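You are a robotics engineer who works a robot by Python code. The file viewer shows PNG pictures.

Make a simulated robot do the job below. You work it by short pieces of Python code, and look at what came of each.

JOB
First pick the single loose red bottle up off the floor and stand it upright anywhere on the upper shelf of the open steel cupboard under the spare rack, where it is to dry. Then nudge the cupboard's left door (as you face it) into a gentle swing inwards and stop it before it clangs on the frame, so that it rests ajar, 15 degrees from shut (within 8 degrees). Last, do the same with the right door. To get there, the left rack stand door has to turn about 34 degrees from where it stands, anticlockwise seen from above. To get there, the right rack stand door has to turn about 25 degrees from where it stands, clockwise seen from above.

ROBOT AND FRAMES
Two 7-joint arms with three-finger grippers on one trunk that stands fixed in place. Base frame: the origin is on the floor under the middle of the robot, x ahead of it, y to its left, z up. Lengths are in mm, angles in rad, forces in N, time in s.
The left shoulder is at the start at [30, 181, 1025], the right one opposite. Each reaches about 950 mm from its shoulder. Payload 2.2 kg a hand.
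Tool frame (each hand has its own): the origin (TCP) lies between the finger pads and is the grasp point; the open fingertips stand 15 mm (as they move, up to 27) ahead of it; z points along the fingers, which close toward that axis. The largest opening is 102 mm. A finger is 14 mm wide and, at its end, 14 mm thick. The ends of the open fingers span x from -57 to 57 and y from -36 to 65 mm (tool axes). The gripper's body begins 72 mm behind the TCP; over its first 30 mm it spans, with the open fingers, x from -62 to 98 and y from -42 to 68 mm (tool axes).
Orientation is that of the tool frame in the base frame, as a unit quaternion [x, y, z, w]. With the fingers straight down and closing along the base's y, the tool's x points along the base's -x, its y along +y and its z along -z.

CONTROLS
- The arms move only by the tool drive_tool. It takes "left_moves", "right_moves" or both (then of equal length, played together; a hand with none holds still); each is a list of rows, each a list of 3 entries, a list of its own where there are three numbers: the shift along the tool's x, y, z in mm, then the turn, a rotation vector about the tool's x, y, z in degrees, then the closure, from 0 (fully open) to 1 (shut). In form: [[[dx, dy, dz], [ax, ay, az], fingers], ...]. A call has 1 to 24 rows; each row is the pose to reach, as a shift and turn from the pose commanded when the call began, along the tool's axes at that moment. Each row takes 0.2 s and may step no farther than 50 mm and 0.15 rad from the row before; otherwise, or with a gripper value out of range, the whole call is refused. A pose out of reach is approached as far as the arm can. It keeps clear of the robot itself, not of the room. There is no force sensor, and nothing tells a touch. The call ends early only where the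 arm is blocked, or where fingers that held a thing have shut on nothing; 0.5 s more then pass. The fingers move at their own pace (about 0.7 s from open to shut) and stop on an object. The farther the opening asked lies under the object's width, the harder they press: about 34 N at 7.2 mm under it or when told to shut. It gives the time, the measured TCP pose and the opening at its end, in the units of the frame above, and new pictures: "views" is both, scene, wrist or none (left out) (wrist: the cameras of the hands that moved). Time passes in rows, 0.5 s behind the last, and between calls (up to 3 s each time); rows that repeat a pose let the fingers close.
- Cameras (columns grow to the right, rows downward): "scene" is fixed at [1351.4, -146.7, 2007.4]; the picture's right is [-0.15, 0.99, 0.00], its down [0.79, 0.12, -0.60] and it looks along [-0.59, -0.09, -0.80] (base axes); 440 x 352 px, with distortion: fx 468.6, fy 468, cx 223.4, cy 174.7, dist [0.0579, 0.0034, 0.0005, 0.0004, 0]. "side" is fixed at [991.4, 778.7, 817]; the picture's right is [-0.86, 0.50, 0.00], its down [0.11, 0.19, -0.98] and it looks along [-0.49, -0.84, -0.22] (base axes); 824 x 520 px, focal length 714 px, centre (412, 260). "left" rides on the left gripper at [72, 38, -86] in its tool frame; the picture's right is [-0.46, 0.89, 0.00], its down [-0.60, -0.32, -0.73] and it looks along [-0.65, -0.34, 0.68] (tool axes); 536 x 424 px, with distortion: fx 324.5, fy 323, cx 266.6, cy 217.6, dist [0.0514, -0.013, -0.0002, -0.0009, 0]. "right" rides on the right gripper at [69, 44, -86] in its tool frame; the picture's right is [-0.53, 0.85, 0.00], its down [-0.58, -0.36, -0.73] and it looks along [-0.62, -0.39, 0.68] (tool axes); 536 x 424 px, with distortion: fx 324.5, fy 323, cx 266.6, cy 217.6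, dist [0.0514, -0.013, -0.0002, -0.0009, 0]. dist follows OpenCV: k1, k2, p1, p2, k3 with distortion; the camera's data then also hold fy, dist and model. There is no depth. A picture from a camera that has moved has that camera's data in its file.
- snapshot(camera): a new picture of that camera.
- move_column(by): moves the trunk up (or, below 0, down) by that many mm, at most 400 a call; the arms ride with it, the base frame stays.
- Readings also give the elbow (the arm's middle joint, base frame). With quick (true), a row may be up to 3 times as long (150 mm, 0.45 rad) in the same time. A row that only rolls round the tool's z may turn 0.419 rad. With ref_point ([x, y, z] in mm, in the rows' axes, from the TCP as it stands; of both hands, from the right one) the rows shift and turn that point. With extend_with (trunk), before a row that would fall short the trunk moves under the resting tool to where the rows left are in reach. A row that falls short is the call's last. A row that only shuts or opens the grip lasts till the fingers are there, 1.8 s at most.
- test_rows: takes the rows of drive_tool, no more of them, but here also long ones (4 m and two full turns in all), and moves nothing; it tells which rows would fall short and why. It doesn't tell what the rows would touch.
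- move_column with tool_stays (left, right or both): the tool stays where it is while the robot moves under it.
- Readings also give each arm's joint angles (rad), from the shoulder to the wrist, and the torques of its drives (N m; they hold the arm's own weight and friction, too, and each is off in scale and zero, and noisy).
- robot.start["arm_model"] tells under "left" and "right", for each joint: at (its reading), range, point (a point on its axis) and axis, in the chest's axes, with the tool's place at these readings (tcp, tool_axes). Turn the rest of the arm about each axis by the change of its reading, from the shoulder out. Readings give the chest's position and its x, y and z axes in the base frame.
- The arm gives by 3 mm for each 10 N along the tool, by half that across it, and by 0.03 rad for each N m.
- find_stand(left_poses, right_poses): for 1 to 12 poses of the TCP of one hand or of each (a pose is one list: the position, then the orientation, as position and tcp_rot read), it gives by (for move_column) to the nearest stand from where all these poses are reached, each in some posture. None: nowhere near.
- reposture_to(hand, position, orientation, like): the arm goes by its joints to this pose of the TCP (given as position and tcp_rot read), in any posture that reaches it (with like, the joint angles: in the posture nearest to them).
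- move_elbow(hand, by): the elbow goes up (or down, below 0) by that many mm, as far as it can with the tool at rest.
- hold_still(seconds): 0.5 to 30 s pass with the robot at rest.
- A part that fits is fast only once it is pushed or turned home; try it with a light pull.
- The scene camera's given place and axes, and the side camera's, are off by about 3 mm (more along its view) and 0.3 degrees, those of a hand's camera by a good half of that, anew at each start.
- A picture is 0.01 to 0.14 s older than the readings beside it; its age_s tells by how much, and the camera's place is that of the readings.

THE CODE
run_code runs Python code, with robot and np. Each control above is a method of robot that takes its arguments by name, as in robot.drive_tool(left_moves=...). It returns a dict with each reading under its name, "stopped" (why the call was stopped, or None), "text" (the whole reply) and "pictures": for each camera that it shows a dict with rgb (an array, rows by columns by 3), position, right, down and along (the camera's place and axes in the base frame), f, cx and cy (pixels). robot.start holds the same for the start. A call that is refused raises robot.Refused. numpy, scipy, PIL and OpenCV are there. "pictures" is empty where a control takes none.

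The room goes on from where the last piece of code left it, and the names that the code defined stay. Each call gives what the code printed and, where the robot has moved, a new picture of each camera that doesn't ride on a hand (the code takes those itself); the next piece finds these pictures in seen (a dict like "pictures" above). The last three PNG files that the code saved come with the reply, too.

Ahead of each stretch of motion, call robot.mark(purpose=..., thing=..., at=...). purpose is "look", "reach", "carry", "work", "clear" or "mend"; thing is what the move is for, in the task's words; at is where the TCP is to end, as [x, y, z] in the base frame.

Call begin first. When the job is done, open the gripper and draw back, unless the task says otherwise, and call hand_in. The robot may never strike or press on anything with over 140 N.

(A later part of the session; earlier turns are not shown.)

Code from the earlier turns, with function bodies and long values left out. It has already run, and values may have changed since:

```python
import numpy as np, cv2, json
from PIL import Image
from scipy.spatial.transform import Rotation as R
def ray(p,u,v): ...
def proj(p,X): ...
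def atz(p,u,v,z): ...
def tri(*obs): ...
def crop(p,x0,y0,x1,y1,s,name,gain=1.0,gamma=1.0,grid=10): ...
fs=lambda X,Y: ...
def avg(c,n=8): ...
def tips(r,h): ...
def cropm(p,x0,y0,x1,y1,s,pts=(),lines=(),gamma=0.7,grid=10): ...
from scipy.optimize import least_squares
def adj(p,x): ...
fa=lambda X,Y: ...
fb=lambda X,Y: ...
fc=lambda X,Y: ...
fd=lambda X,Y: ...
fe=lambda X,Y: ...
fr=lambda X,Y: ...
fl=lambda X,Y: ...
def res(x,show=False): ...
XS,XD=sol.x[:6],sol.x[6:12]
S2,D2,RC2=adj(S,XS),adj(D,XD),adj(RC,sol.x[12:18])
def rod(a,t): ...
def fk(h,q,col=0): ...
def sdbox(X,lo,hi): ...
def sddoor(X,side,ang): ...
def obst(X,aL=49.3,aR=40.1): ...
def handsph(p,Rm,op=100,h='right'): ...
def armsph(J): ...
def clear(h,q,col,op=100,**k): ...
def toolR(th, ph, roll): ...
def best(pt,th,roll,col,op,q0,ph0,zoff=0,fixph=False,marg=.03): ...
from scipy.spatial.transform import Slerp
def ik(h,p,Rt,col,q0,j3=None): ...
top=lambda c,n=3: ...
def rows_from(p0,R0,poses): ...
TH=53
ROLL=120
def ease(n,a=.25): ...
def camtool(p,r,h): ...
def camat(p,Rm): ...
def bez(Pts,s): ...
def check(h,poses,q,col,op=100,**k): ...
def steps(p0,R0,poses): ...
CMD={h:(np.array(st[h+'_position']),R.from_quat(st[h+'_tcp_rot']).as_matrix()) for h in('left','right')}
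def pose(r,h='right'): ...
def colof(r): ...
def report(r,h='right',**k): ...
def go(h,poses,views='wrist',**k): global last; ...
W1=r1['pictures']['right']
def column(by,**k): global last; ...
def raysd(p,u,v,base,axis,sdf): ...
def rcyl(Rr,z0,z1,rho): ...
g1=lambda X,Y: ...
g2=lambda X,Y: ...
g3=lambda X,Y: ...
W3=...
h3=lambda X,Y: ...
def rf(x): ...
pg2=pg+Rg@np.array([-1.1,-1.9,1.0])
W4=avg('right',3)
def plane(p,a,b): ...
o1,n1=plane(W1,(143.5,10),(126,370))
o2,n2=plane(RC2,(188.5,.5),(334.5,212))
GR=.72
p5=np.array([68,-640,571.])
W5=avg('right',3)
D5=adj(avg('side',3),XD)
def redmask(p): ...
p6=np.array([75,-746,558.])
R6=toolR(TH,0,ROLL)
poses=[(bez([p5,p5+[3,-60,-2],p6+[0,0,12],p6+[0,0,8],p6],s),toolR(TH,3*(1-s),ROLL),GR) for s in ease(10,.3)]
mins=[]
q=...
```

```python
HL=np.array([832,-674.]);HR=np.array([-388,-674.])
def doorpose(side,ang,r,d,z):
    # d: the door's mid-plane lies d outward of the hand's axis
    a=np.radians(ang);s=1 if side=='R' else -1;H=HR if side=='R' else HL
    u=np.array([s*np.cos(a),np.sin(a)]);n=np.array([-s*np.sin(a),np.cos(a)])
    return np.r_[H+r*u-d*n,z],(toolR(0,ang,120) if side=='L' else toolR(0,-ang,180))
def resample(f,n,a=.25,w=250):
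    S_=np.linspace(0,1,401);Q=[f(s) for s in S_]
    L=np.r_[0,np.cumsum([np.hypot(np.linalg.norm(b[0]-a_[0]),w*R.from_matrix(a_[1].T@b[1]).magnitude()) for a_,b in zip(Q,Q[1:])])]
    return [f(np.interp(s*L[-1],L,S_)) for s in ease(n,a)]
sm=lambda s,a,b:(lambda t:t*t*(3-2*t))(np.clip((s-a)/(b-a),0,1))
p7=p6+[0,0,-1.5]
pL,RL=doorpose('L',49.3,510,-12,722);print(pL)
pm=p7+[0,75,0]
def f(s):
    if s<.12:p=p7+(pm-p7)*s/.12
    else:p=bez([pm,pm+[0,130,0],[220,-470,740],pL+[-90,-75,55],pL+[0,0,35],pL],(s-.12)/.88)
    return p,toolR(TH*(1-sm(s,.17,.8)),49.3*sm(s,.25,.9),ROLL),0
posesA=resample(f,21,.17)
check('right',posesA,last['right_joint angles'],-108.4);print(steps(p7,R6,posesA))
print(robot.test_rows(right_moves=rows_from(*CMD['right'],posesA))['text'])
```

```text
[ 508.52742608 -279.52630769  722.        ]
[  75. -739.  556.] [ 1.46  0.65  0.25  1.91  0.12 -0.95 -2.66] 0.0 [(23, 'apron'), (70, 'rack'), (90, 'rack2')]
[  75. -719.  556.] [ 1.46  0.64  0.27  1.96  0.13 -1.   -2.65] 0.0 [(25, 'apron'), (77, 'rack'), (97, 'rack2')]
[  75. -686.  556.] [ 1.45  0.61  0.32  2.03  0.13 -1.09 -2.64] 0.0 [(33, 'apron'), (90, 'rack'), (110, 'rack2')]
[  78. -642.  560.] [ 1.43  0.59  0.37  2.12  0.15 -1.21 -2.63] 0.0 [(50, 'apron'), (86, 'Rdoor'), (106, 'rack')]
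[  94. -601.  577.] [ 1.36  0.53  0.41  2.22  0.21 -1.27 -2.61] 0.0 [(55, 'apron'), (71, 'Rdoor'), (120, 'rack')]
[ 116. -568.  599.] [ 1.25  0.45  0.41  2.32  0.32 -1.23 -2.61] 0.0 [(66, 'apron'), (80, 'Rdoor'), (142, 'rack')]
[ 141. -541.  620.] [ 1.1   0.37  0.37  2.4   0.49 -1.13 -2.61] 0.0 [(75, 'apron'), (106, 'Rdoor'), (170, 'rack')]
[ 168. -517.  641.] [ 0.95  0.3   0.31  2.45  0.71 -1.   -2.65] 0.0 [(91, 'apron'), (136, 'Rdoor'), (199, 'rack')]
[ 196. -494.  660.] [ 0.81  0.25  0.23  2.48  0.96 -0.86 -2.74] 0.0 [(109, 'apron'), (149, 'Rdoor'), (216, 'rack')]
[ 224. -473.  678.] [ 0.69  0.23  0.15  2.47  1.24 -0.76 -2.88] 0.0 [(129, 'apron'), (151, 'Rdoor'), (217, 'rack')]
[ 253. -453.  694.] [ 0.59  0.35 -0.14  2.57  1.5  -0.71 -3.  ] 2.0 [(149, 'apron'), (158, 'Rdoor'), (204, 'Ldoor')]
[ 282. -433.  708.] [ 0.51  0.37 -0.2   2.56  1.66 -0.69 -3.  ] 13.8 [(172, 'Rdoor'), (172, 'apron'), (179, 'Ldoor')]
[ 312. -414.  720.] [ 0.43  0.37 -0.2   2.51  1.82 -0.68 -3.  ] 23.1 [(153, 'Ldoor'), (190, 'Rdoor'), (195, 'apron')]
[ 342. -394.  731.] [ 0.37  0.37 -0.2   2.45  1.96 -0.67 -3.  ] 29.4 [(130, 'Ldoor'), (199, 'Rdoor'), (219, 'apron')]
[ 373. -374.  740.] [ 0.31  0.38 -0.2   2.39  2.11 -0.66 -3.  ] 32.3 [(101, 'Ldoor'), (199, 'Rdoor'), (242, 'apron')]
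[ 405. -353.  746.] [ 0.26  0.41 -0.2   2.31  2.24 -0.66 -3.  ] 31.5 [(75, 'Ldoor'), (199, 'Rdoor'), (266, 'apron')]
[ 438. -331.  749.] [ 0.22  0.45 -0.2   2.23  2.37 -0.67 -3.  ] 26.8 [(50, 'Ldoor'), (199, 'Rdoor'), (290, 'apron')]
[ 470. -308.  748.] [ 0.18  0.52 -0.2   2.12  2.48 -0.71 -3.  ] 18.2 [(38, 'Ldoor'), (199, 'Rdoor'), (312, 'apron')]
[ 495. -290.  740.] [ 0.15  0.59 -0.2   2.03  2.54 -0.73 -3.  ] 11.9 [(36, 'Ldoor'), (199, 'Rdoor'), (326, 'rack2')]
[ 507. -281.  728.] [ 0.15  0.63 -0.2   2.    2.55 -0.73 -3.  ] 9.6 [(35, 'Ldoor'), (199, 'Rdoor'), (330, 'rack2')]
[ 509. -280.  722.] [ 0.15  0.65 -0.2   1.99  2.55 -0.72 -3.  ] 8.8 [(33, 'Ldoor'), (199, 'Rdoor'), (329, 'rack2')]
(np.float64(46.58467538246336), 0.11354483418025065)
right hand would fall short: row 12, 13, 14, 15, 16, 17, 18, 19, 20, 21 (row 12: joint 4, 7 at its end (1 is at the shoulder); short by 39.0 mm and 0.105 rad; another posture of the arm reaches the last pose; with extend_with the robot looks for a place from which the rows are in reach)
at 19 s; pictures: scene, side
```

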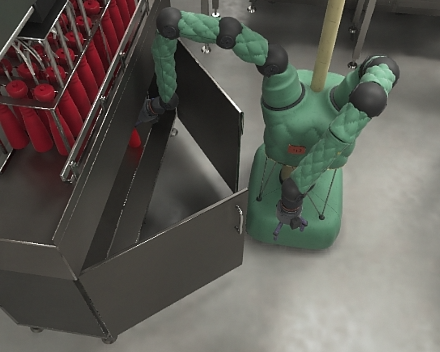

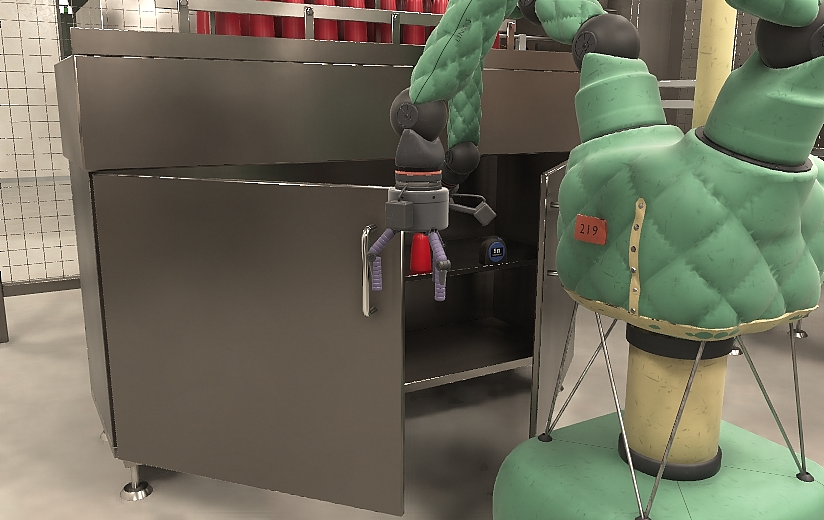

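```python
COL=-108.4
qa=np.array(last['right_joint angles'])
qa,_=ik('right',p7,R6,COL,qa);Wa=fk('right',qa,COL)[2][5]
qL,e=ik('right',pL,RL,COL,[.15,.4,.3,1.6,-.6,.7,0],.25);WL=fk('right',qL,COL)[2][5];print(qL.round(2),e,Wa,WL)
def ikw(W,q0):
    q0=np.array(q0,float)
    s=least_squares(lambda x:np.r_[fk('right',np.r_[x,0,0,0],COL)[2][5]-W,100*(x[2]-q0[2])],q0[:4]);return s.x
def mkpath(Wf,qa,qb,wf,N=61):
    out=[];q=qa.copy()
    for s in np.linspace(0,1,N):
        q=np.r_[ikw(Wf(s),q),qa[4:]+(qb[4:]-qa[4:])*wf(s)];out.append(fk('right',q,COL)[:2])
    Pp=np.array([o[0] for o in out]);sl=Slerp(np.linspace(0,1,N),R.from_matrix([o[1] for o in out]));T=np.linspace(0,1,N)
    return lambda s:(np.array([np.interp(s,T,Pp[:,i]) for i in range(3)]),sl(np.clip(s,0,1)).as_matrix(),0)
qm,_=ik('right',p7+[0,55,0],R6,COL,qa);Wm=fk('right',qm,COL)[2][5]
f2=mkpath(lambda s:bez([Wm,Wm+[0,55,0],[250,-500,790],WL+[-100,-130,40],WL+[0,0,30],WL],s),qm,qL,lambda s:np.array([sm(s,.1,.95),sm(s,0.02,.9),sm(s,.1,.95)]))
fA=lambda s:(p7+np.array([0,55,0])*s/.1,R6,0) if s<.1 else f2((s-.1)/.9)
posesA=resample(fA,21,.17)
q=check('right',posesA,qa,COL);print(steps(p7,R6,posesA))
print(robot.test_rows(right_moves=rows_from(*CMD['right'],posesA))['text'])
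print('left push')
for a in(49,40,30,18):
    q=check('right',[(*doorpose('L',a,510,14,668),0)],q,COL,aL=a)
print('transfer')
pA,RA=doorpose('L',18,510,14,720);pB,RB=doorpose('R',40,420,-20,720)
q=check('right',[(bez([pA,[100,-560,740],pB],s),toolR(0,0,138+2*s),0) for s in np.linspace(0,1,8)],q,COL,aL=16)
print('right push')
for a in(40,30,18):
    q=check('right',[(*doorpose('R',a,420,-44,668),0)],q,COL,aL=16,aR=a)
```

```text
[ 0.17  0.42  0.25  1.72 -0.52  0.76  0.03] 0.00045211629725027877 [  74.92830198 -563.51797889  694.02860323] [ 508.51797375 -279.43943781  950.5034205 ]
[  75. -739.  556.] [ 1.46  0.65  0.25  1.91  0.12 -0.95 -2.66] 0.0 [(23, 'apron'), (70, 'rack'), (90, 'rack2')]
[  75. -717.  556.] [ 1.46  0.63  0.28  1.96  0.13 -1.01 -2.65] 0.0 [(25, 'apron'), (78, 'rack'), (98, 'rack2')]
[  77. -683.  554.] [ 1.45  0.61  0.31  2.03  0.13 -1.08 -2.64] 0.0 [(35, 'apron'), (90, 'rack'), (110, 'rack2')]
[ 107. -655.  552.] [ 1.39  0.58  0.32  2.08  0.13 -1.02 -2.64] 0.0 [(45, 'apron'), (99, 'rack'), (118, 'Rdoor')]
[ 146. -635.  555.] [ 1.32  0.55  0.31  2.12  0.12 -0.94 -2.59] 0.0 [(51, 'apron'), (108, 'rack'), (128, 'rack2')]
[ 183. -616.  561.] [ 1.26  0.51  0.29  2.15  0.1  -0.85 -2.51] 0.0 [(57, 'apron'), (116, 'rack'), (136, 'rack2')]
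[ 220. -595.  570.] [ 1.19  0.48  0.28  2.17  0.07 -0.76 -2.41] 0.0 [(57, 'apron'), (125, 'rack'), (145, 'rack2')]
[ 255. -574.  580.] [ 1.12  0.45  0.26  2.19  0.04 -0.66 -2.29] 0.0 [(62, 'apron'), (135, 'rack'), (155, 'rack2')]
[ 289. -550.  592.] [ 1.05  0.42  0.24  2.2   0.01 -0.57 -2.16] 0.0 [(72, 'apron'), (147, 'rack'), (166, 'rack2')]
[ 320. -524.  606.] [ 0.98  0.4   0.21  2.21 -0.02 -0.46 -2.02] 0.0 [(86, 'apron'), (160, 'rack'), (178, 'rack2')]
[ 349. -497.  621.] [ 0.9   0.38  0.19  2.21 -0.06 -0.35 -1.87] 0.0 [(105, 'apron'), (174, 'rack'), (178, 'Ldoor')]
[ 376. -468.  637.] [ 0.82  0.36  0.15  2.21 -0.09 -0.23 -1.7 ] 0.0 [(129, 'apron'), (140, 'Ldoor'), (188, 'rack')]
[ 399. -438.  654.] [ 0.73  0.35  0.12  2.21 -0.11 -0.11 -1.53] 0.0 [(104, 'Ldoor'), (155, 'apron'), (199, 'Rdoor')]
[ 420. -407.  672.] [ 0.64  0.26  0.24  2.1  -0.24  0.05 -1.24] 0.1 [(70, 'Ldoor'), (185, 'apron'), (199, 'Rdoor')]
[ 437. -378.  690.] [ 0.54  0.26  0.23  2.05 -0.27  0.21 -1.02] 0.0 [(42, 'Ldoor'), (199, 'Rdoor'), (215, 'apron')]
[ 452. -352.  707.] [ 0.44  0.27  0.22  2.   -0.34  0.37 -0.75] 0.0 [(26, 'Ldoor'), (199, 'Rdoor'), (243, 'apron')]
[ 466. -329.  722.] [ 0.35  0.3   0.21  1.93 -0.4   0.53 -0.47] 0.0 [(26, 'Ldoor'), (199, 'Rdoor'), (270, 'apron')]
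[ 481. -311.  732.] [ 0.26  0.34  0.2   1.85 -0.47  0.67 -0.2 ] 0.0 [(31, 'Ldoor'), (199, 'Rdoor'), (295, 'apron')]
[ 498. -295.  734.] [ 0.19  0.39  0.2   1.79 -0.51  0.74 -0.02] 0.0 [(34, 'Ldoor'), (199, 'Rdoor'), (317, 'apron')]
[ 511. -282.  728.] [ 0.17  0.43  0.2   1.75 -0.52  0.74  0.04] 0.0 [(37, 'Ldoor'), (199, 'Rdoor'), (328, 'rack2')]
[ 510. -280.  722.] [ 0.17  0.45  0.2   1.75 -0.52  0.74  0.04] 0.0 [(34, 'Ldoor'), (199, 'Rdoor'), (329, 'rack2')]
(np.float64(43.518681803526725), 0.16423152791713302)
every row is in reach
left push
[ 487. -298.  668.] [ 0.25  0.47  0.26  1.78 -0.61  0.62  0.05] 0.0 [(-3, 'Ldoor'), (199, 'Rdoor'), (309, 'rack')]
[ 432. -357.  668.] [ 0.4   0.37  0.25  1.91 -0.64  0.56 -0.22] 0.0 [(-3, 'Ldoor'), (199, 'Rdoor'), (248, 'apron')]
[ 383. -431.  668.] [ 0.6   0.33  0.21  1.96 -0.6   0.53 -0.62] 0.0 [(-3, 'Ldoor'), (168, 'apron'), (199, 'Rdoor')]
[ 343. -530.  668.] [ 0.82  0.37  0.13  1.88 -0.46  0.56 -1.19] 0.0 [(-3, 'Ldoor'), (63, 'apron'), (108, 'rack')]
transfer
[ 343. -530.  720.] [ 0.79  0.28  0.08  1.9  -0.4   0.67 -1.23] 0.0 [(25, 'Ldoor'), (63, 'apron'), (108, 'rack')]
[ 275. -534.  725.] [ 0.91  0.17  0.09  2.03 -0.38  0.6  -1.36] 0.0 [(22, 'Ldoor'), (59, 'apron'), (104, 'rack')]
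[ 209. -531.  728.] [ 1.05  0.07  0.1   2.15 -0.34  0.54 -1.51] 0.0 [(25, 'Ldoor'), (63, 'apron'), (107, 'rack')]
[ 146. -519.  730.] [ 1.2  -0.02  0.1   2.26 -0.27  0.48 -1.7 ] 0.0 [(47, 'Ldoor'), (75, 'apron'), (119, 'rack')]
[  86. -499.  730.] [ 1.37 -0.09  0.11  2.37 -0.17  0.42 -1.95] 0.0 [(95, 'apron'), (102, 'Rdoor'), (103, 'Ldoor')]
[  28. -470.  728.] [ 1.57 -0.16  0.13  2.46  0.    0.37 -2.29] 0.0 [(49, 'Rdoor'), (124, 'apron'), (164, 'Ldoor')]
[ -27. -434.  725.] [ 1.82 -0.24  0.2   2.51  0.26  0.33 -2.75] 0.0 [(22, 'Rdoor'), (160, 'apron'), (204, 'rack')]
[ -79. -389.  720.] [ 2.1  -1.04  1.22  2.01  0.29  0.66 -3.  ] 0.1 [(17, 'Rdoor'), (205, 'apron'), (249, 'rack')]
right push
[ -95. -370.  668.] [ 2.14 -1.33  1.66  1.84  0.26  0.7  -3.  ] 4.4 [(-4, 'Rdoor'), (223, 'apron'), (264, 'rack')]
[ -46. -426.  668.] [ 1.88 -1.22  1.65  1.71  0.17  0.68 -2.52] 0.0 [(-2, 'Rdoor'), (173, 'apron'), (212, 'rack')]
[  -2. -502.  668.] [ 1.67 -0.97  1.63  1.43  0.05  0.7  -2.02] 0.0 [(-2, 'Rdoor'), (104, 'apron'), (136, 'rack')]
at 19 s; pictures: scene, side
```

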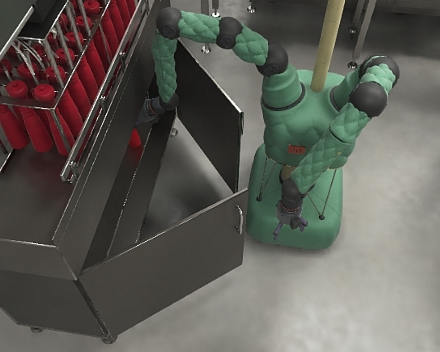

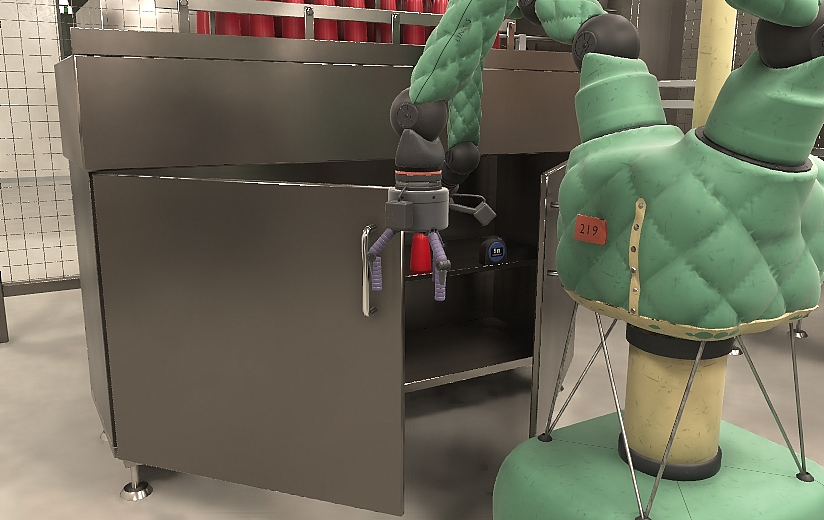

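```python
robot.mark(purpose='clear',thing='loose red bottle',at=p7.round().tolist())
r7=go('right',[(p7,R6,.58),(p7,R6,.5),(p7,R6,.4),(p7,R6,.2),(p7,R6,0)])
W7=avg('right',3);D7=adj(avg('side',3),XD)
Image.fromarray(cropm(W7,0,0,536,424,2,[[73,-752,572]],grid=20)).save('a.png')
Image.fromarray(cropm(D7,390,130,550,310,5)).save('b.png')
```

```text
stopped None t 20.2 p [  72.8 -746.6  557.7] err [-2.2 -0.6  1.2] [-0.27  0.12 -0.33] open 99.9
q [1.471, 0.644, 0.244, 1.911, 0.124, -0.939, -2.658] tau [-0.38, -21.49, -12.16, -1.18, -0.1, -0.93, -0.05] col -108.4 [0.0, 540.0] [(19, 'apron'), (69, 'rack'), (89, 'rack2')]
at 20 s; pictures: scene, side, a.png, b.png
```

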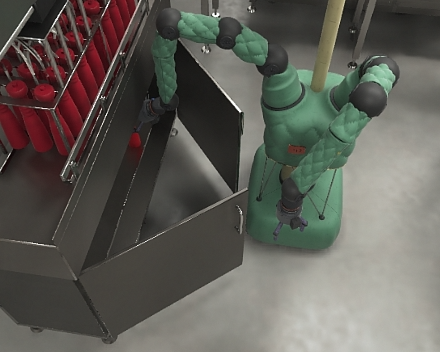

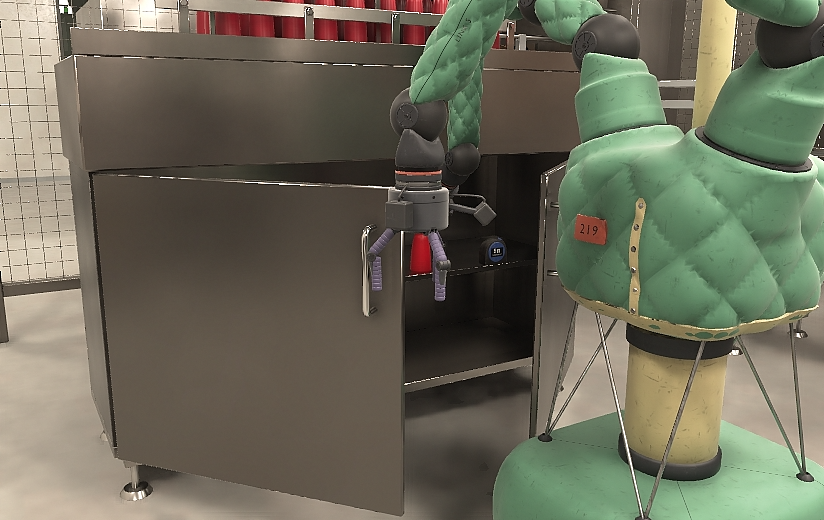

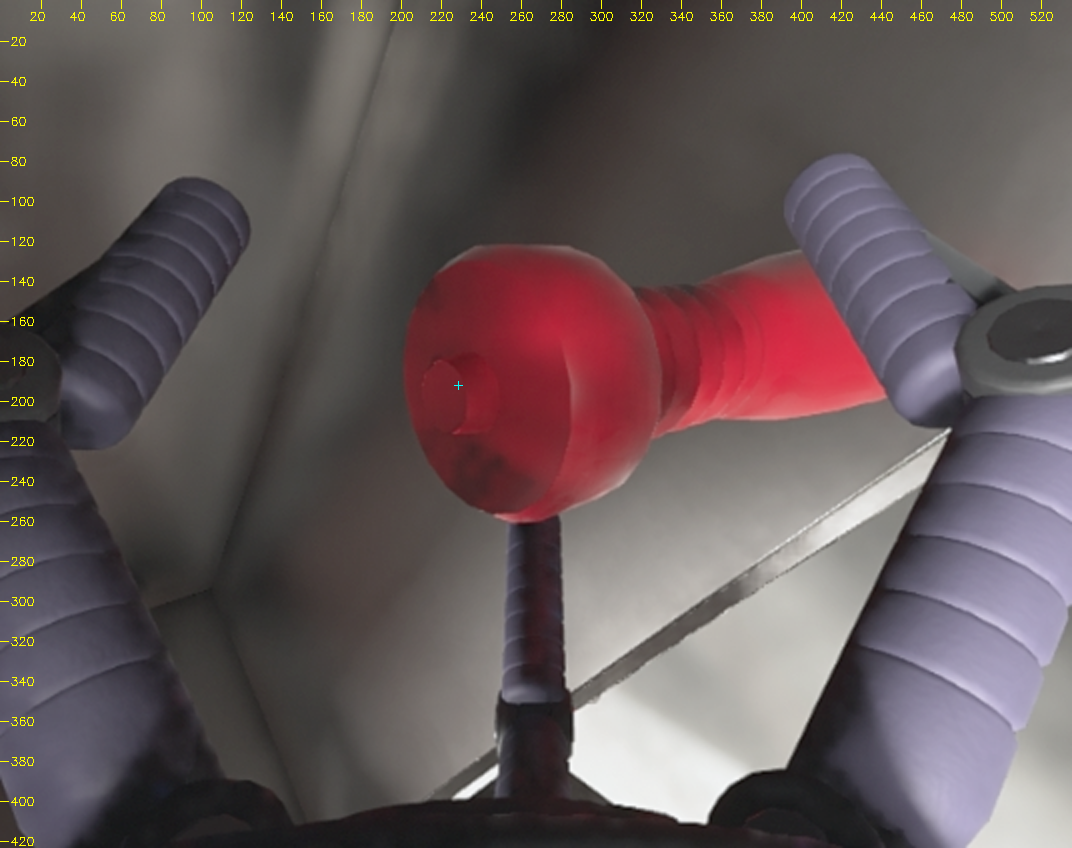

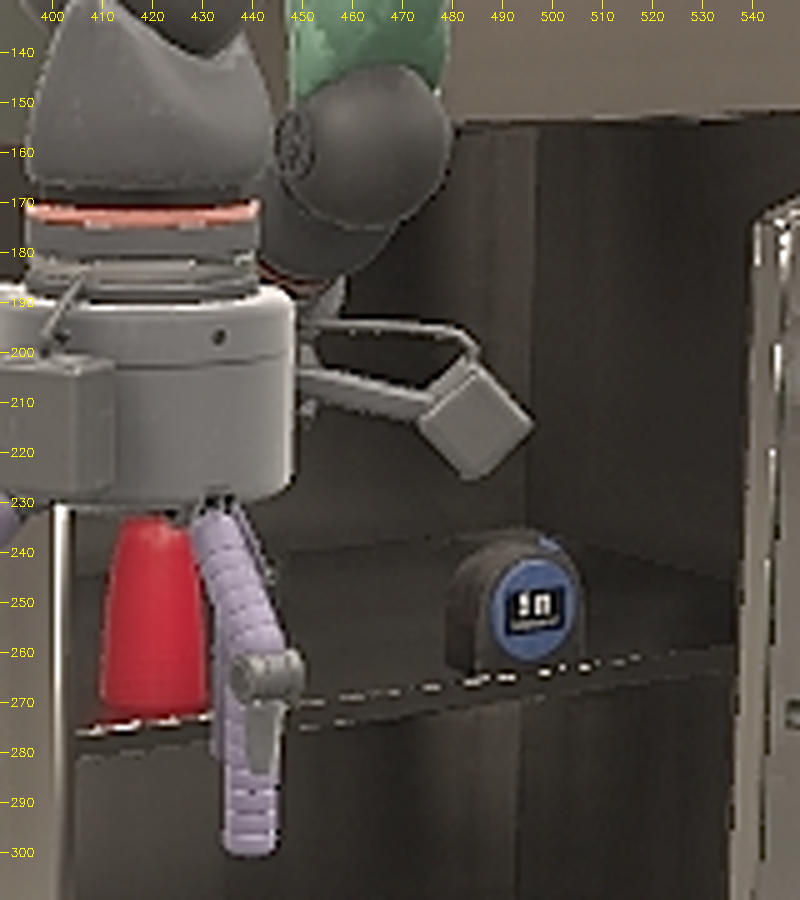

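```python
_obst0=obst
def obst(X,**k):
    d=_obst0(X,**k)
    rr=np.hypot(X[:,0]-73,X[:,1]+750);d['bottle']=np.minimum(rcyl(26,401,571,5)(rr,X[:,2]),rcyl(7,401,578,1)(rr,X[:,2]));return d
pL,RL=doorpose('L',49.3,510,-10,670)
qL,e=ik('right',pL,RL,COL,qL,.25);WL=fk('right',qL,COL)[2][5]
dm=np.array([0,65,5.]);qm,_=ik('right',p7+dm,R6,COL,qa);Wm=fk('right',qm,COL)[2][5]
qL2,e=ik('right',pL+[0,0,50],RL,COL,qL,.25)
f2=mkpath(lambda s:bez([Wm,Wm+[0,55,5],[250,-500,830],WL+[-110,-110,140],WL+[0,0,130],WL+[0,0,50],WL],s),qm,qL,lambda s:np.array([sm(s,.05,.8),sm(s,0.0,.7),sm(s,.03,.8)]),N=81)
fA=lambda s:(p7+dm*s/.1,R6,0) if s<.1 else f2((s-.1)/.9)
posesA=resample(fA,24,.15,w=300);posesA[-1]=(pL,RL,0)
q=check('right',posesA,qa,COL);print(steps(p7,R6,posesA))
print(robot.test_rows(right_moves=rows_from(*CMD['right'],posesA))['text'])
```

```text
[  75. -739.  557.] [ 1.46  0.65  0.25  1.91  0.12 -0.95 -2.66] 0.0 [(17, 'bottle'), (23, 'apron'), (70, 'rack')]
[  75. -718.  559.] [ 1.46  0.63  0.27  1.96  0.13 -1.   -2.65] 0.0 [(12, 'bottle'), (22, 'apron'), (78, 'rack')]
[  75. -684.  561.] [ 1.45  0.6   0.32  2.04  0.13 -1.09 -2.64] 0.0 [(20, 'bottle'), (30, 'apron'), (92, 'rack')]
[  94. -653.  558.] [ 1.41  0.57  0.33  2.1   0.13 -1.05 -2.62] 0.0 [(31, 'bottle'), (47, 'apron'), (102, 'rack')]
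[ 126. -634.  562.] [ 1.36  0.53  0.32  2.14  0.12 -0.97 -2.55] 0.0 [(51, 'apron'), (57, 'bottle'), (110, 'rack')]
[ 160. -617.  569.] [ 1.3   0.49  0.3   2.17  0.1  -0.89 -2.46] 0.0 [(49, 'apron'), (88, 'bottle'), (118, 'rack')]
[ 192. -599.  578.] [ 1.24  0.46  0.29  2.2   0.07 -0.81 -2.36] 0.0 [(49, 'apron'), (121, 'bottle'), (126, 'rack')]
[ 224. -581.  588.] [ 1.18  0.42  0.27  2.23  0.05 -0.72 -2.26] 0.0 [(53, 'apron'), (136, 'rack'), (156, 'bottle')]
[ 255. -561.  601.] [ 1.11  0.39  0.25  2.25  0.02 -0.63 -2.15] 0.0 [(61, 'apron'), (147, 'rack'), (166, 'rack2')]
[ 285. -539.  614.] [ 1.05  0.36  0.23  2.26 -0.01 -0.54 -2.03] 0.0 [(73, 'apron'), (160, 'rack'), (178, 'rack2')]
[ 313. -515.  629.] [ 0.98  0.33  0.2   2.27 -0.05 -0.44 -1.89] 0.0 [(89, 'apron'), (173, 'rack'), (189, 'rack2')]
[ 339. -490.  644.] [ 0.9   0.3   0.17  2.28 -0.08 -0.34 -1.75] 0.0 [(109, 'apron'), (183, 'Ldoor'), (186, 'rack')]
[ 363. -463.  661.] [ 0.82  0.29  0.14  2.28 -0.11 -0.22 -1.6 ] 0.0 [(133, 'apron'), (149, 'Ldoor'), (199, 'Rdoor')]
[ 385. -436.  678.] [ 0.74  0.28  0.1   2.27 -0.12 -0.1  -1.46] 0.0 [(116, 'Ldoor'), (159, 'apron'), (199, 'Rdoor')]
[ 404. -408.  695.] [ 0.65  0.18  0.24  2.16 -0.28  0.06 -1.16] 0.1 [(87, 'Ldoor'), (185, 'apron'), (199, 'Rdoor')]
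[ 421. -382.  712.] [ 0.55  0.17  0.23  2.11 -0.31  0.21 -0.96] 0.0 [(66, 'Ldoor'), (199, 'Rdoor'), (212, 'apron')]
[ 436. -360.  728.] [ 0.46  0.18  0.23  2.05 -0.38  0.36 -0.71] 0.0 [(55, 'Ldoor'), (199, 'Rdoor'), (236, 'apron')]
[ 451. -344.  740.] [ 0.37  0.21  0.22  1.98 -0.44  0.5  -0.45] 0.0 [(52, 'Ldoor'), (199, 'Rdoor'), (257, 'apron')]
[ 471. -331.  748.] [ 0.29  0.25  0.22  1.91 -0.51  0.61 -0.2 ] 0.0 [(47, 'Ldoor'), (199, 'Rdoor'), (277, 'apron')]
[ 501. -315.  747.] [ 0.22  0.31  0.23  1.82 -0.57  0.65  0.01] 0.0 [(42, 'Ldoor'), (199, 'Rdoor'), (298, 'apron')]
[ 523. -292.  721.] [ 0.19  0.41  0.24  1.75 -0.59  0.65  0.09] 0.0 [(31, 'Ldoor'), (199, 'Rdoor'), (322, 'apron')]
[ 518. -284.  692.] [ 0.19  0.47  0.26  1.73 -0.59  0.65  0.09] 0.0 [(23, 'Ldoor'), (199, 'Rdoor'), (326, 'rack')]
[ 511. -282.  675.] [ 0.2   0.5   0.27  1.72 -0.59  0.65  0.08] 0.0 [(24, 'Ldoor'), (199, 'Rdoor'), (323, 'rack')]
[ 507. -281.  670.] [ 0.2   0.51  0.27  1.72 -0.58  0.66  0.08] 0.0 [(21, 'Ldoor'), (199, 'Rdoor'), (322, 'rack')]
(np.float64(40.993770435697236), 0.1417434519277768)
every row is in reach
at 20 s; pictures: scene, side
```

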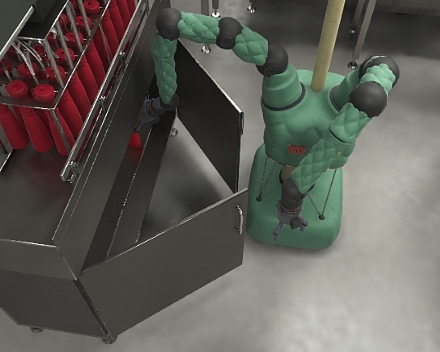

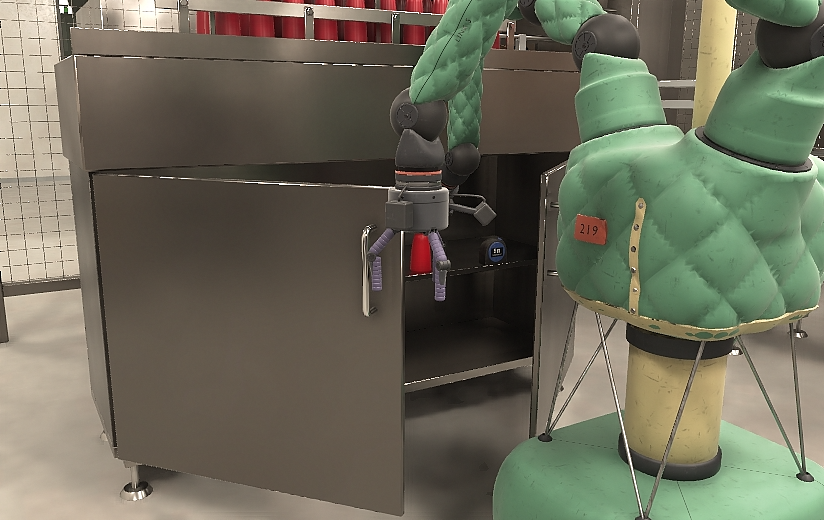

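```python
for i,p in[(18,(470,-329,745)),(19,(492,-311,742)),(20,(506,-292,719)),(21,(508,-283,692)),(22,(507.3,-281.3,675.5))]:
    posesA[i]=(np.array(p,float),posesA[i][1],0)
print(steps(p7,R6,posesA))
robot.mark(purpose='reach',thing="cupboard's left door",at=pL.round().tolist())
r8=go('right',posesA)
W8=avg('right',3);D8=adj(avg('side',3),XD);S8=adj(avg('scene',4),XS)
def doorline(side,ang,off=0,z=683.5,r0=0,r1=612):
    a=np.radians(ang);s=1 if side=='R' else -1;H=HR if side=='R' else HL
    u=np.array([s*np.cos(a),np.sin(a)]);n=np.array([-s*np.sin(a),np.cos(a)])
    return np.array([np.r_[H+r*u+off*n,z] for r in np.linspace(r0,r1,15)])
Image.fromarray(cropm(W8,0,0,536,424,2,[],[doorline('L',49.3,o,r0=200,r1=570) for o in(-7,7)],grid=20)).save('a.png')
Image.fromarray(cropm(D8,290,100,570,320,4)).save('b.png')
```

```text
(np.float64(39.63938534336803), 0.1417434519277768)
stopped None t 26.1 p [ 507.9 -279.6  672. ] err [0.9 1.2 2. ] [ 0.    0.   -0.15] open 99.9
q [0.202, 0.325, 0.588, 1.527, -0.55, 0.7, 0.037] tau [-6.19, -17.39, -14.55, -4.55, 0.04, 0.19, -0.07] col -108.5 [0.0, 540.0] [(18, 'Ldoor'), (199, 'Rdoor'), (326, 'rack')]
at 26 s; pictures: scene, side, a.png, b.png
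```

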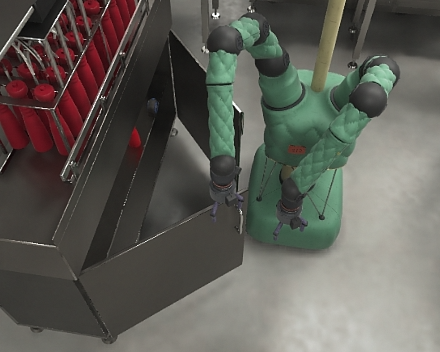

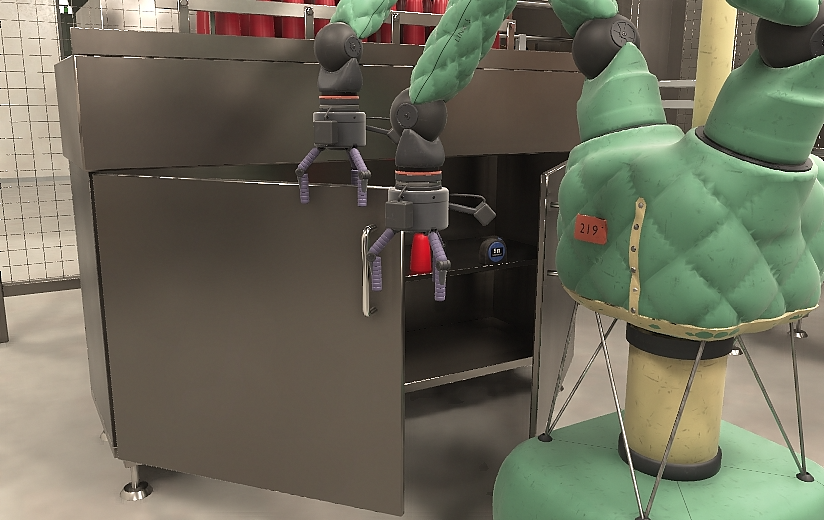

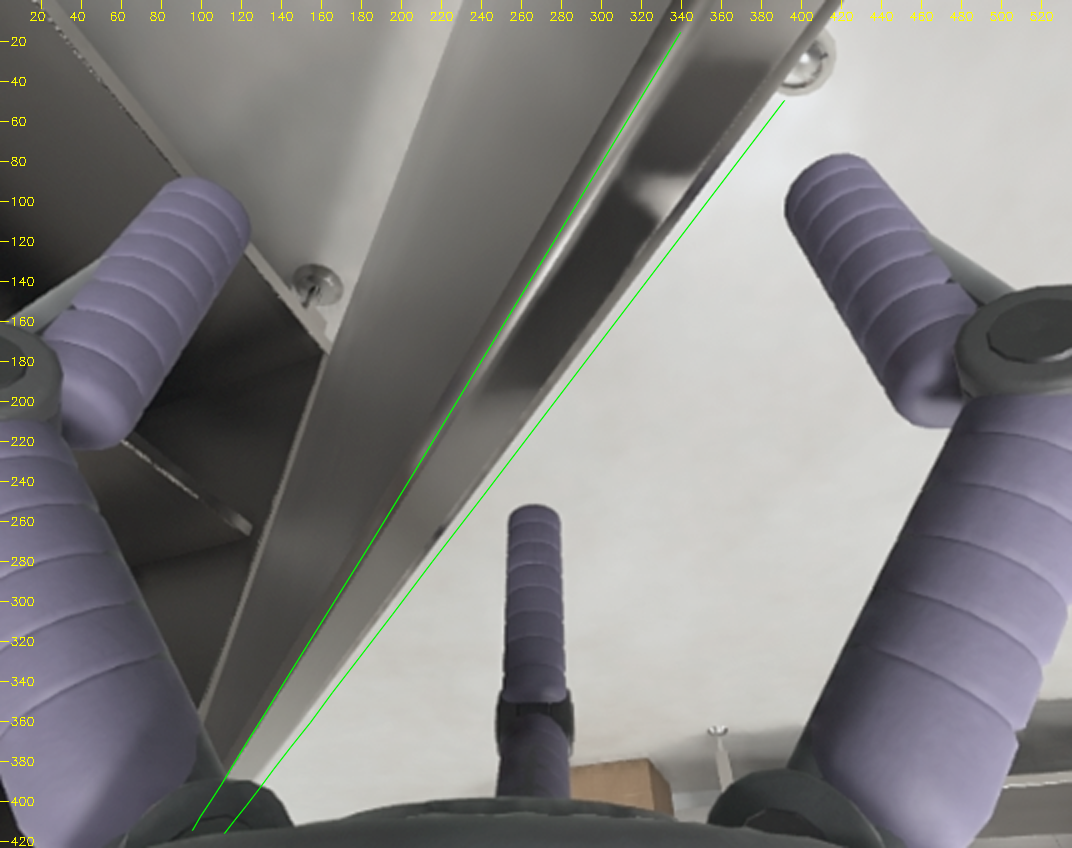

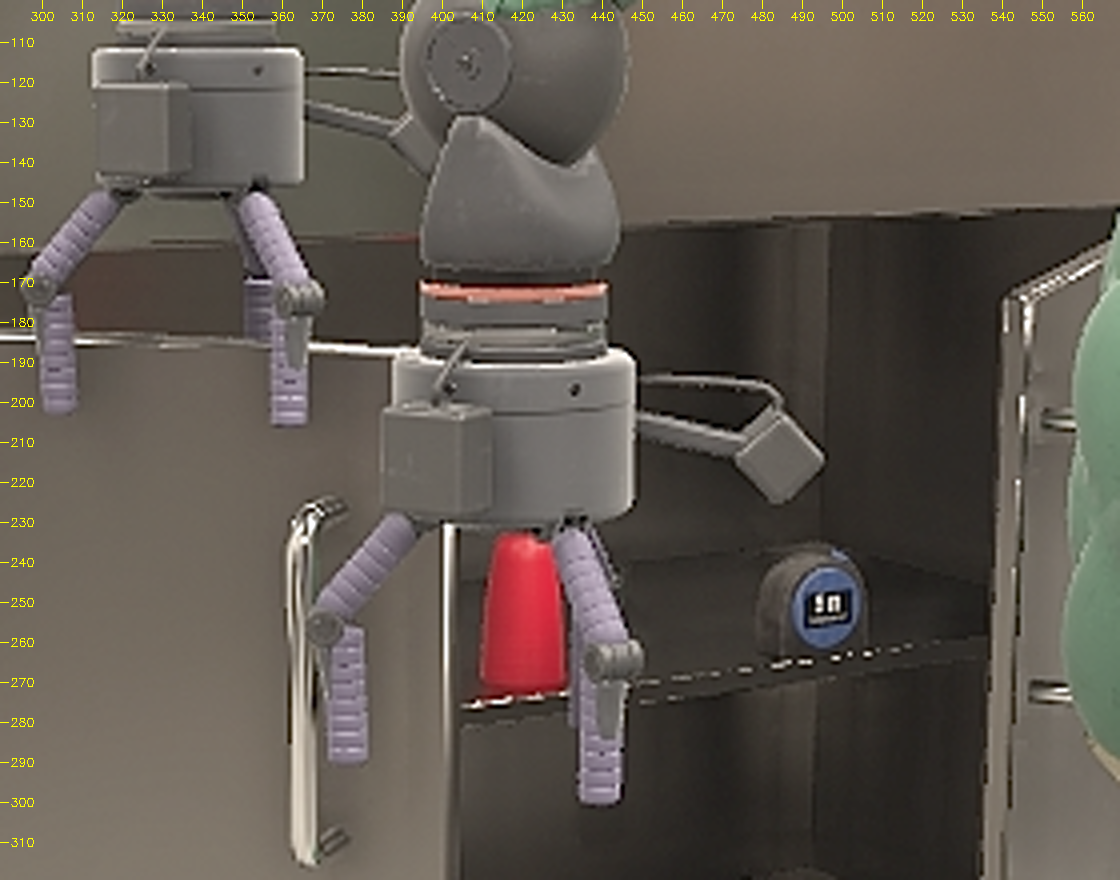

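```python
def profile(a0,a1,v):
    v=np.array(v,float);return a0+(a1-a0)*np.cumsum(v)/v.sum()
angs=profile(52.05,18.3,[1.1,1.7,2.5,3.4,4,4.2,4.2,4.2,4.0,3.0,1.4])
poses=[(*doorpose('L',a,510,14.5,669),0) for a in angs]
q=np.array(last['right_joint angles'])
for a,ps in zip(angs,poses):q=check('right',[ps],q,COL,aL=min(a,49.3))
print(angs.round(1),steps(*CMD['right'],poses))
t=robot.test_rows(right_moves=rows_from(*CMD['right'],poses))['text'];print(t)
if t.startswith('every'):
    robot.mark(purpose='work',thing="cupboard's left door",at=poses[-1][0].round().tolist())
    r9=go('right',poses,aL=15)
    W9=r9['pictures']['right']
    Image.fromarray(cropm(W9,0,0,536,424,2,[],[doorline('L',a,-2,r0=200,r1=570) for a in(12,15,18)],grid=20)).save('a.png')
```

```text
[ 499. -287.  669.] [ 0.22  0.33  0.59  1.53 -0.55  0.69  0.05] 0.0 [(10, 'Ldoor'), (199, 'Rdoor'), (320, 'rack')]
[ 488. -297.  669.] [ 0.25  0.3   0.6   1.56 -0.56  0.68  0.01] 0.0 [(-3, 'Ldoor'), (199, 'Rdoor'), (313, 'rack')]
[ 472. -313.  669.] [ 0.28  0.26  0.6   1.6  -0.57  0.65 -0.06] 0.0 [(-3, 'Ldoor'), (199, 'Rdoor'), (298, 'apron')]
[ 451. -335.  669.] [ 0.34  0.22  0.6   1.65 -0.58  0.63 -0.16] 0.0 [(-3, 'Ldoor'), (199, 'Rdoor'), (273, 'apron')]
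[ 428. -362.  669.] [ 0.41  0.18  0.59  1.7  -0.58  0.6  -0.3 ] 0.0 [(-3, 'Ldoor'), (199, 'Rdoor'), (243, 'apron')]
[ 407. -392.  669.] [ 0.5   0.16  0.56  1.74 -0.58  0.59 -0.46] 0.0 [(-3, 'Ldoor'), (199, 'Rdoor'), (209, 'apron')]
[ 387. -424.  669.] [ 0.58  0.15  0.54  1.76 -0.56  0.57 -0.64] 0.0 [(-3, 'Ldoor'), (175, 'apron'), (199, 'Rdoor')]
[ 370. -458.  669.] [ 0.66  0.16  0.5   1.76 -0.52  0.57 -0.82] 0.0 [(-3, 'Ldoor'), (139, 'apron'), (180, 'rack')]
[ 356. -491.  669.] [ 0.74  0.17  0.47  1.74 -0.48  0.58 -1.  ] 0.0 [(-3, 'Ldoor'), (105, 'apron'), (148, 'rack')]
[ 347. -516.  669.] [ 0.79  0.2   0.44  1.71 -0.45  0.59 -1.14] 0.0 [(-3, 'Ldoor'), (78, 'apron'), (122, 'rack')]
[ 343. -528.  669.] [ 0.81  0.21  0.42  1.7  -0.43  0.6  -1.21] 0.0 [(-3, 'Ldoor'), (66, 'apron'), (110, 'rack')]
[50.9 49.2 46.7 43.3 39.3 35.1 30.9 26.7 22.7 19.7 18.3] (np.float64(37.44713875755796), 0.07341258797335218)
every row is in reach
stopped None t 28.8 p [ 341.7 -527.7  670. ] err [-1.5 -0.1  1. ] [-0.11 -0.04 -0.23] open 99.9
q [0.817, 0.19, 0.424, 1.717, -0.433, 0.59, -1.204] tau [-4.12, -17.97, -13.81, -4.41, -0.14, 0.33, 0.0] col -108.0 [0.0, 540.0] [(22, 'Ldoor'), (67, 'apron'), (112, 'rack')]
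at 29 s; pictures: scene, side, a.png
```

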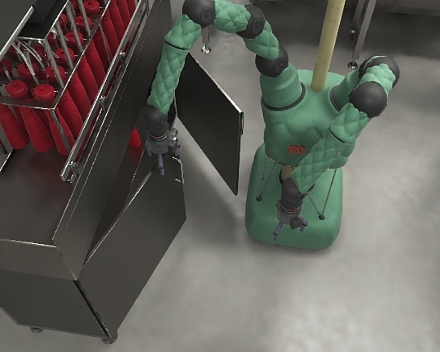

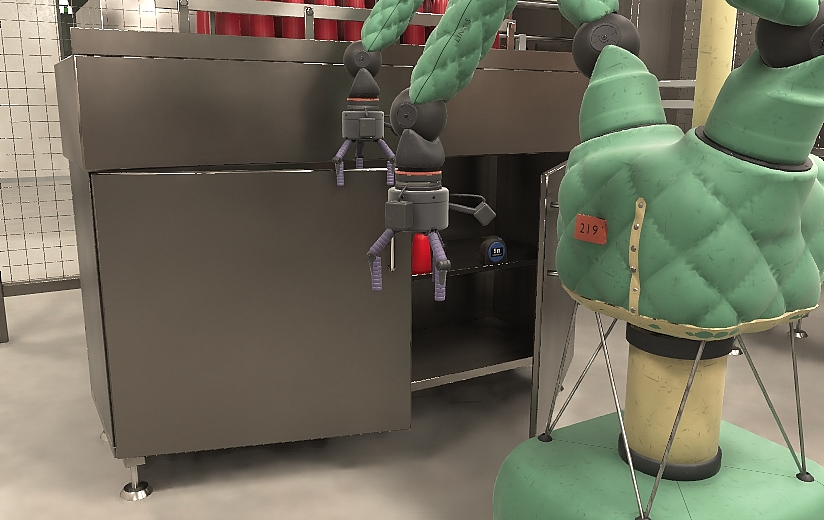

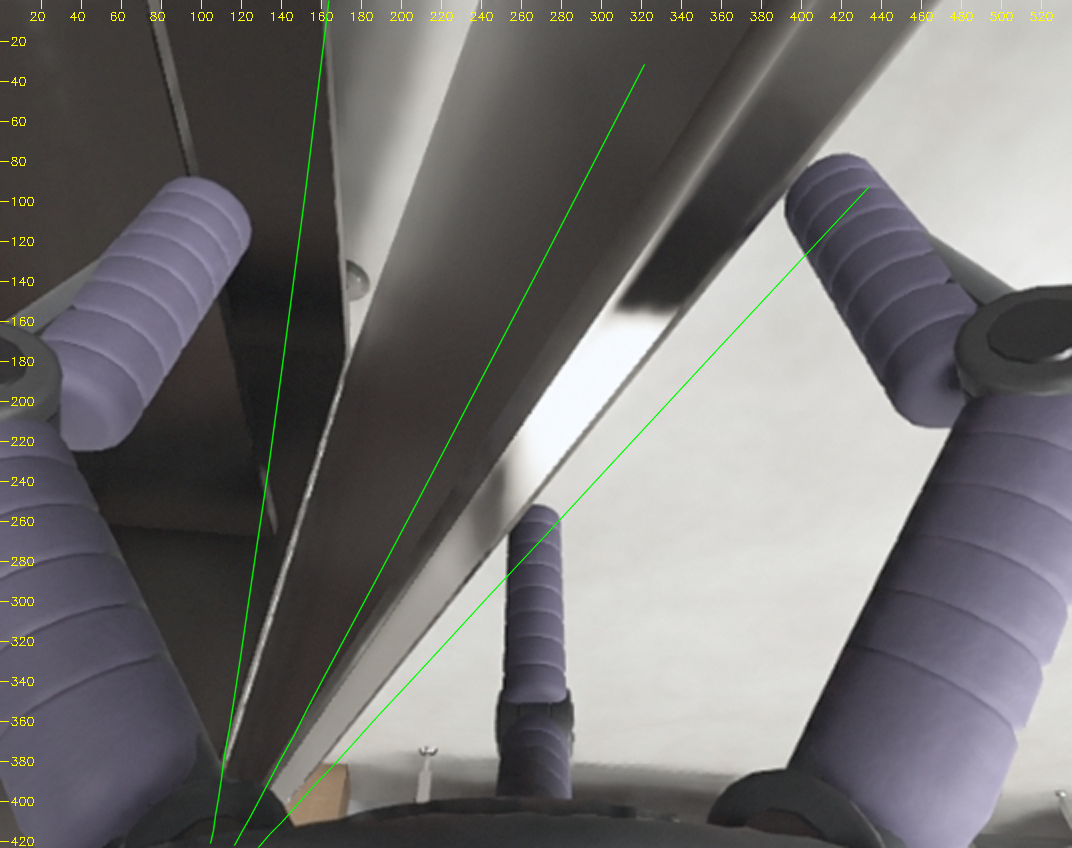

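```python
r=robot.snapshot(camera='right');W10=r['pictures']['right'];print(r.get('time_s'),np.abs(W10['rgb'].astype(float)-W9['rgb']).mean())
Image.fromarray(cropm(W10,0,0,536,424,2,[],[doorline('L',a,-2,r0=200,r1=570) for a in(12,15,18)],grid=20)).save('a.png')
def edgeang(W,pts,H):
    X=np.array([atz(W,u/2-.5,v/2-.5,683) for u,v in pts]);d=X[0]-X[-1];return X.round(1),np.degrees(np.arctan2(abs(d[1]),abs(d[0]))).round(1)
print(edgeang(W9,[(941,0),(290,801)],HL),edgeang(W8,[(842,0),(256,781)],HL))
def rpose(ang,r,d,z,tilt):
    p,_=doorpose('R',ang,r,d,z);a=np.radians(ang);n=np.array([-np.sin(a),np.cos(a),0])
    return p,rod(n,np.radians(-tilt))@toolR(0,-ang,120)
q=np.array(last['right_joint angles'])
print('two fingers outside, yaw options')
for roll in(120,240):
  for tilt in(20,30):
    p,Rm=rpose(40.1,440,-10,668,tilt);Rm=Rm@rod([0,0,1],np.radians(roll-120))
    qq,e=ik('right',p,Rm,COL,[1.9,-.3,.5,2.1,.2,.9,-1.5],.5);print(roll,tilt,p.round(),fk('right',qq,COL)[2][5].round(),qq.round(2),round(e,1),top(clear('right',qq,COL,aL=16.7)))
print(sddoor(np.array([[80.3,-277.5,680],[-377.3,-661.3,680]]),'R',40.1))
```

```text
None 8.455310417253356
(array([[ 271.8, -502.7,  683. ],
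       [ 561.8, -591.9,  683. ]]), np.float64(17.1)) (array([[ 458.4, -231.1,  683. ],
       [ 648.3, -453.9,  683. ]]), np.float64(49.6))
two fingers outside, yaw options
120 20 [ -58. -383.  668.] [-118. -433.  883.] [ 2.11 -0.09  0.5   2.24 -2.61 -0.59 -1.22] 0.0 [(21, 'Rdoor'), (161, 'apron'), (205, 'rack')]
120 30 [ -58. -383.  668.] [-145. -457.  866.] [ 2.14  0.01  0.5   2.13 -2.67 -0.78 -1.19] 0.0 [(15, 'Rdoor'), (155, 'apron'), (183, 'rack')]
240 20 [ -58. -383.  668.] [-118. -433.  883.] [ 2.11 -0.09  0.5   2.24  0.54  0.59 -2.27] 0.0 [(21, 'Rdoor'), (189, 'apron'), (205, 'rack')]
240 30 [ -58. -383.  668.] [-145. -456.  866.] [ 2.14  0.01  0.5   2.13  0.47  0.78 -2.24] 0.0 [(17, 'Rdoor'), (166, 'apron'), (183, 'rack')]
[ 4.60771125 -4.        ]
at 29 s; pictures: a.png
```

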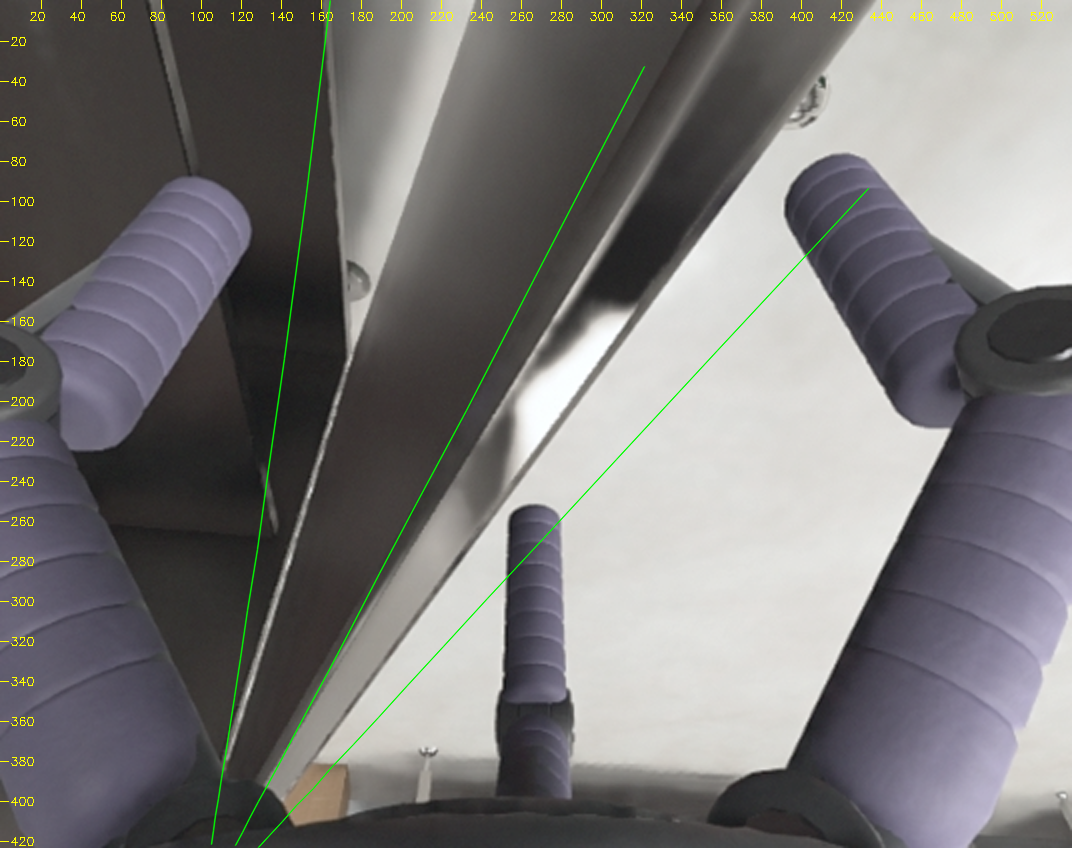

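```python
Wa_=robot.snapshot(camera='right')['pictures']['right']
last=robot.hold_still(seconds=0.8);print(last['time_s'])
W11=robot.snapshot(camera='right')['pictures']['right']
print(np.abs(Wa_['rgb'].astype(float)-W10['rgb']).mean(),np.abs(Wa_['rgb'].astype(float)-W11['rgb']).mean())
Image.fromarray(cropm(W11,0,0,536,424,2,[],[doorline('L',a,-2,r0=200,r1=570) for a in(12,15,18)],grid=20)).save('a.png')
S11=adj(avg('scene',4),XS)
Image.fromarray(cropm(S11,60,10,270,300,4,[],[doorline('L',16,-2),doorline('R',40.1,0)],grid=20)).save('b.png')
```

```text
29.7
6.649602811414625 9.426282502581433
at 30 s; pictures: scene, side, a.png, b.png
```

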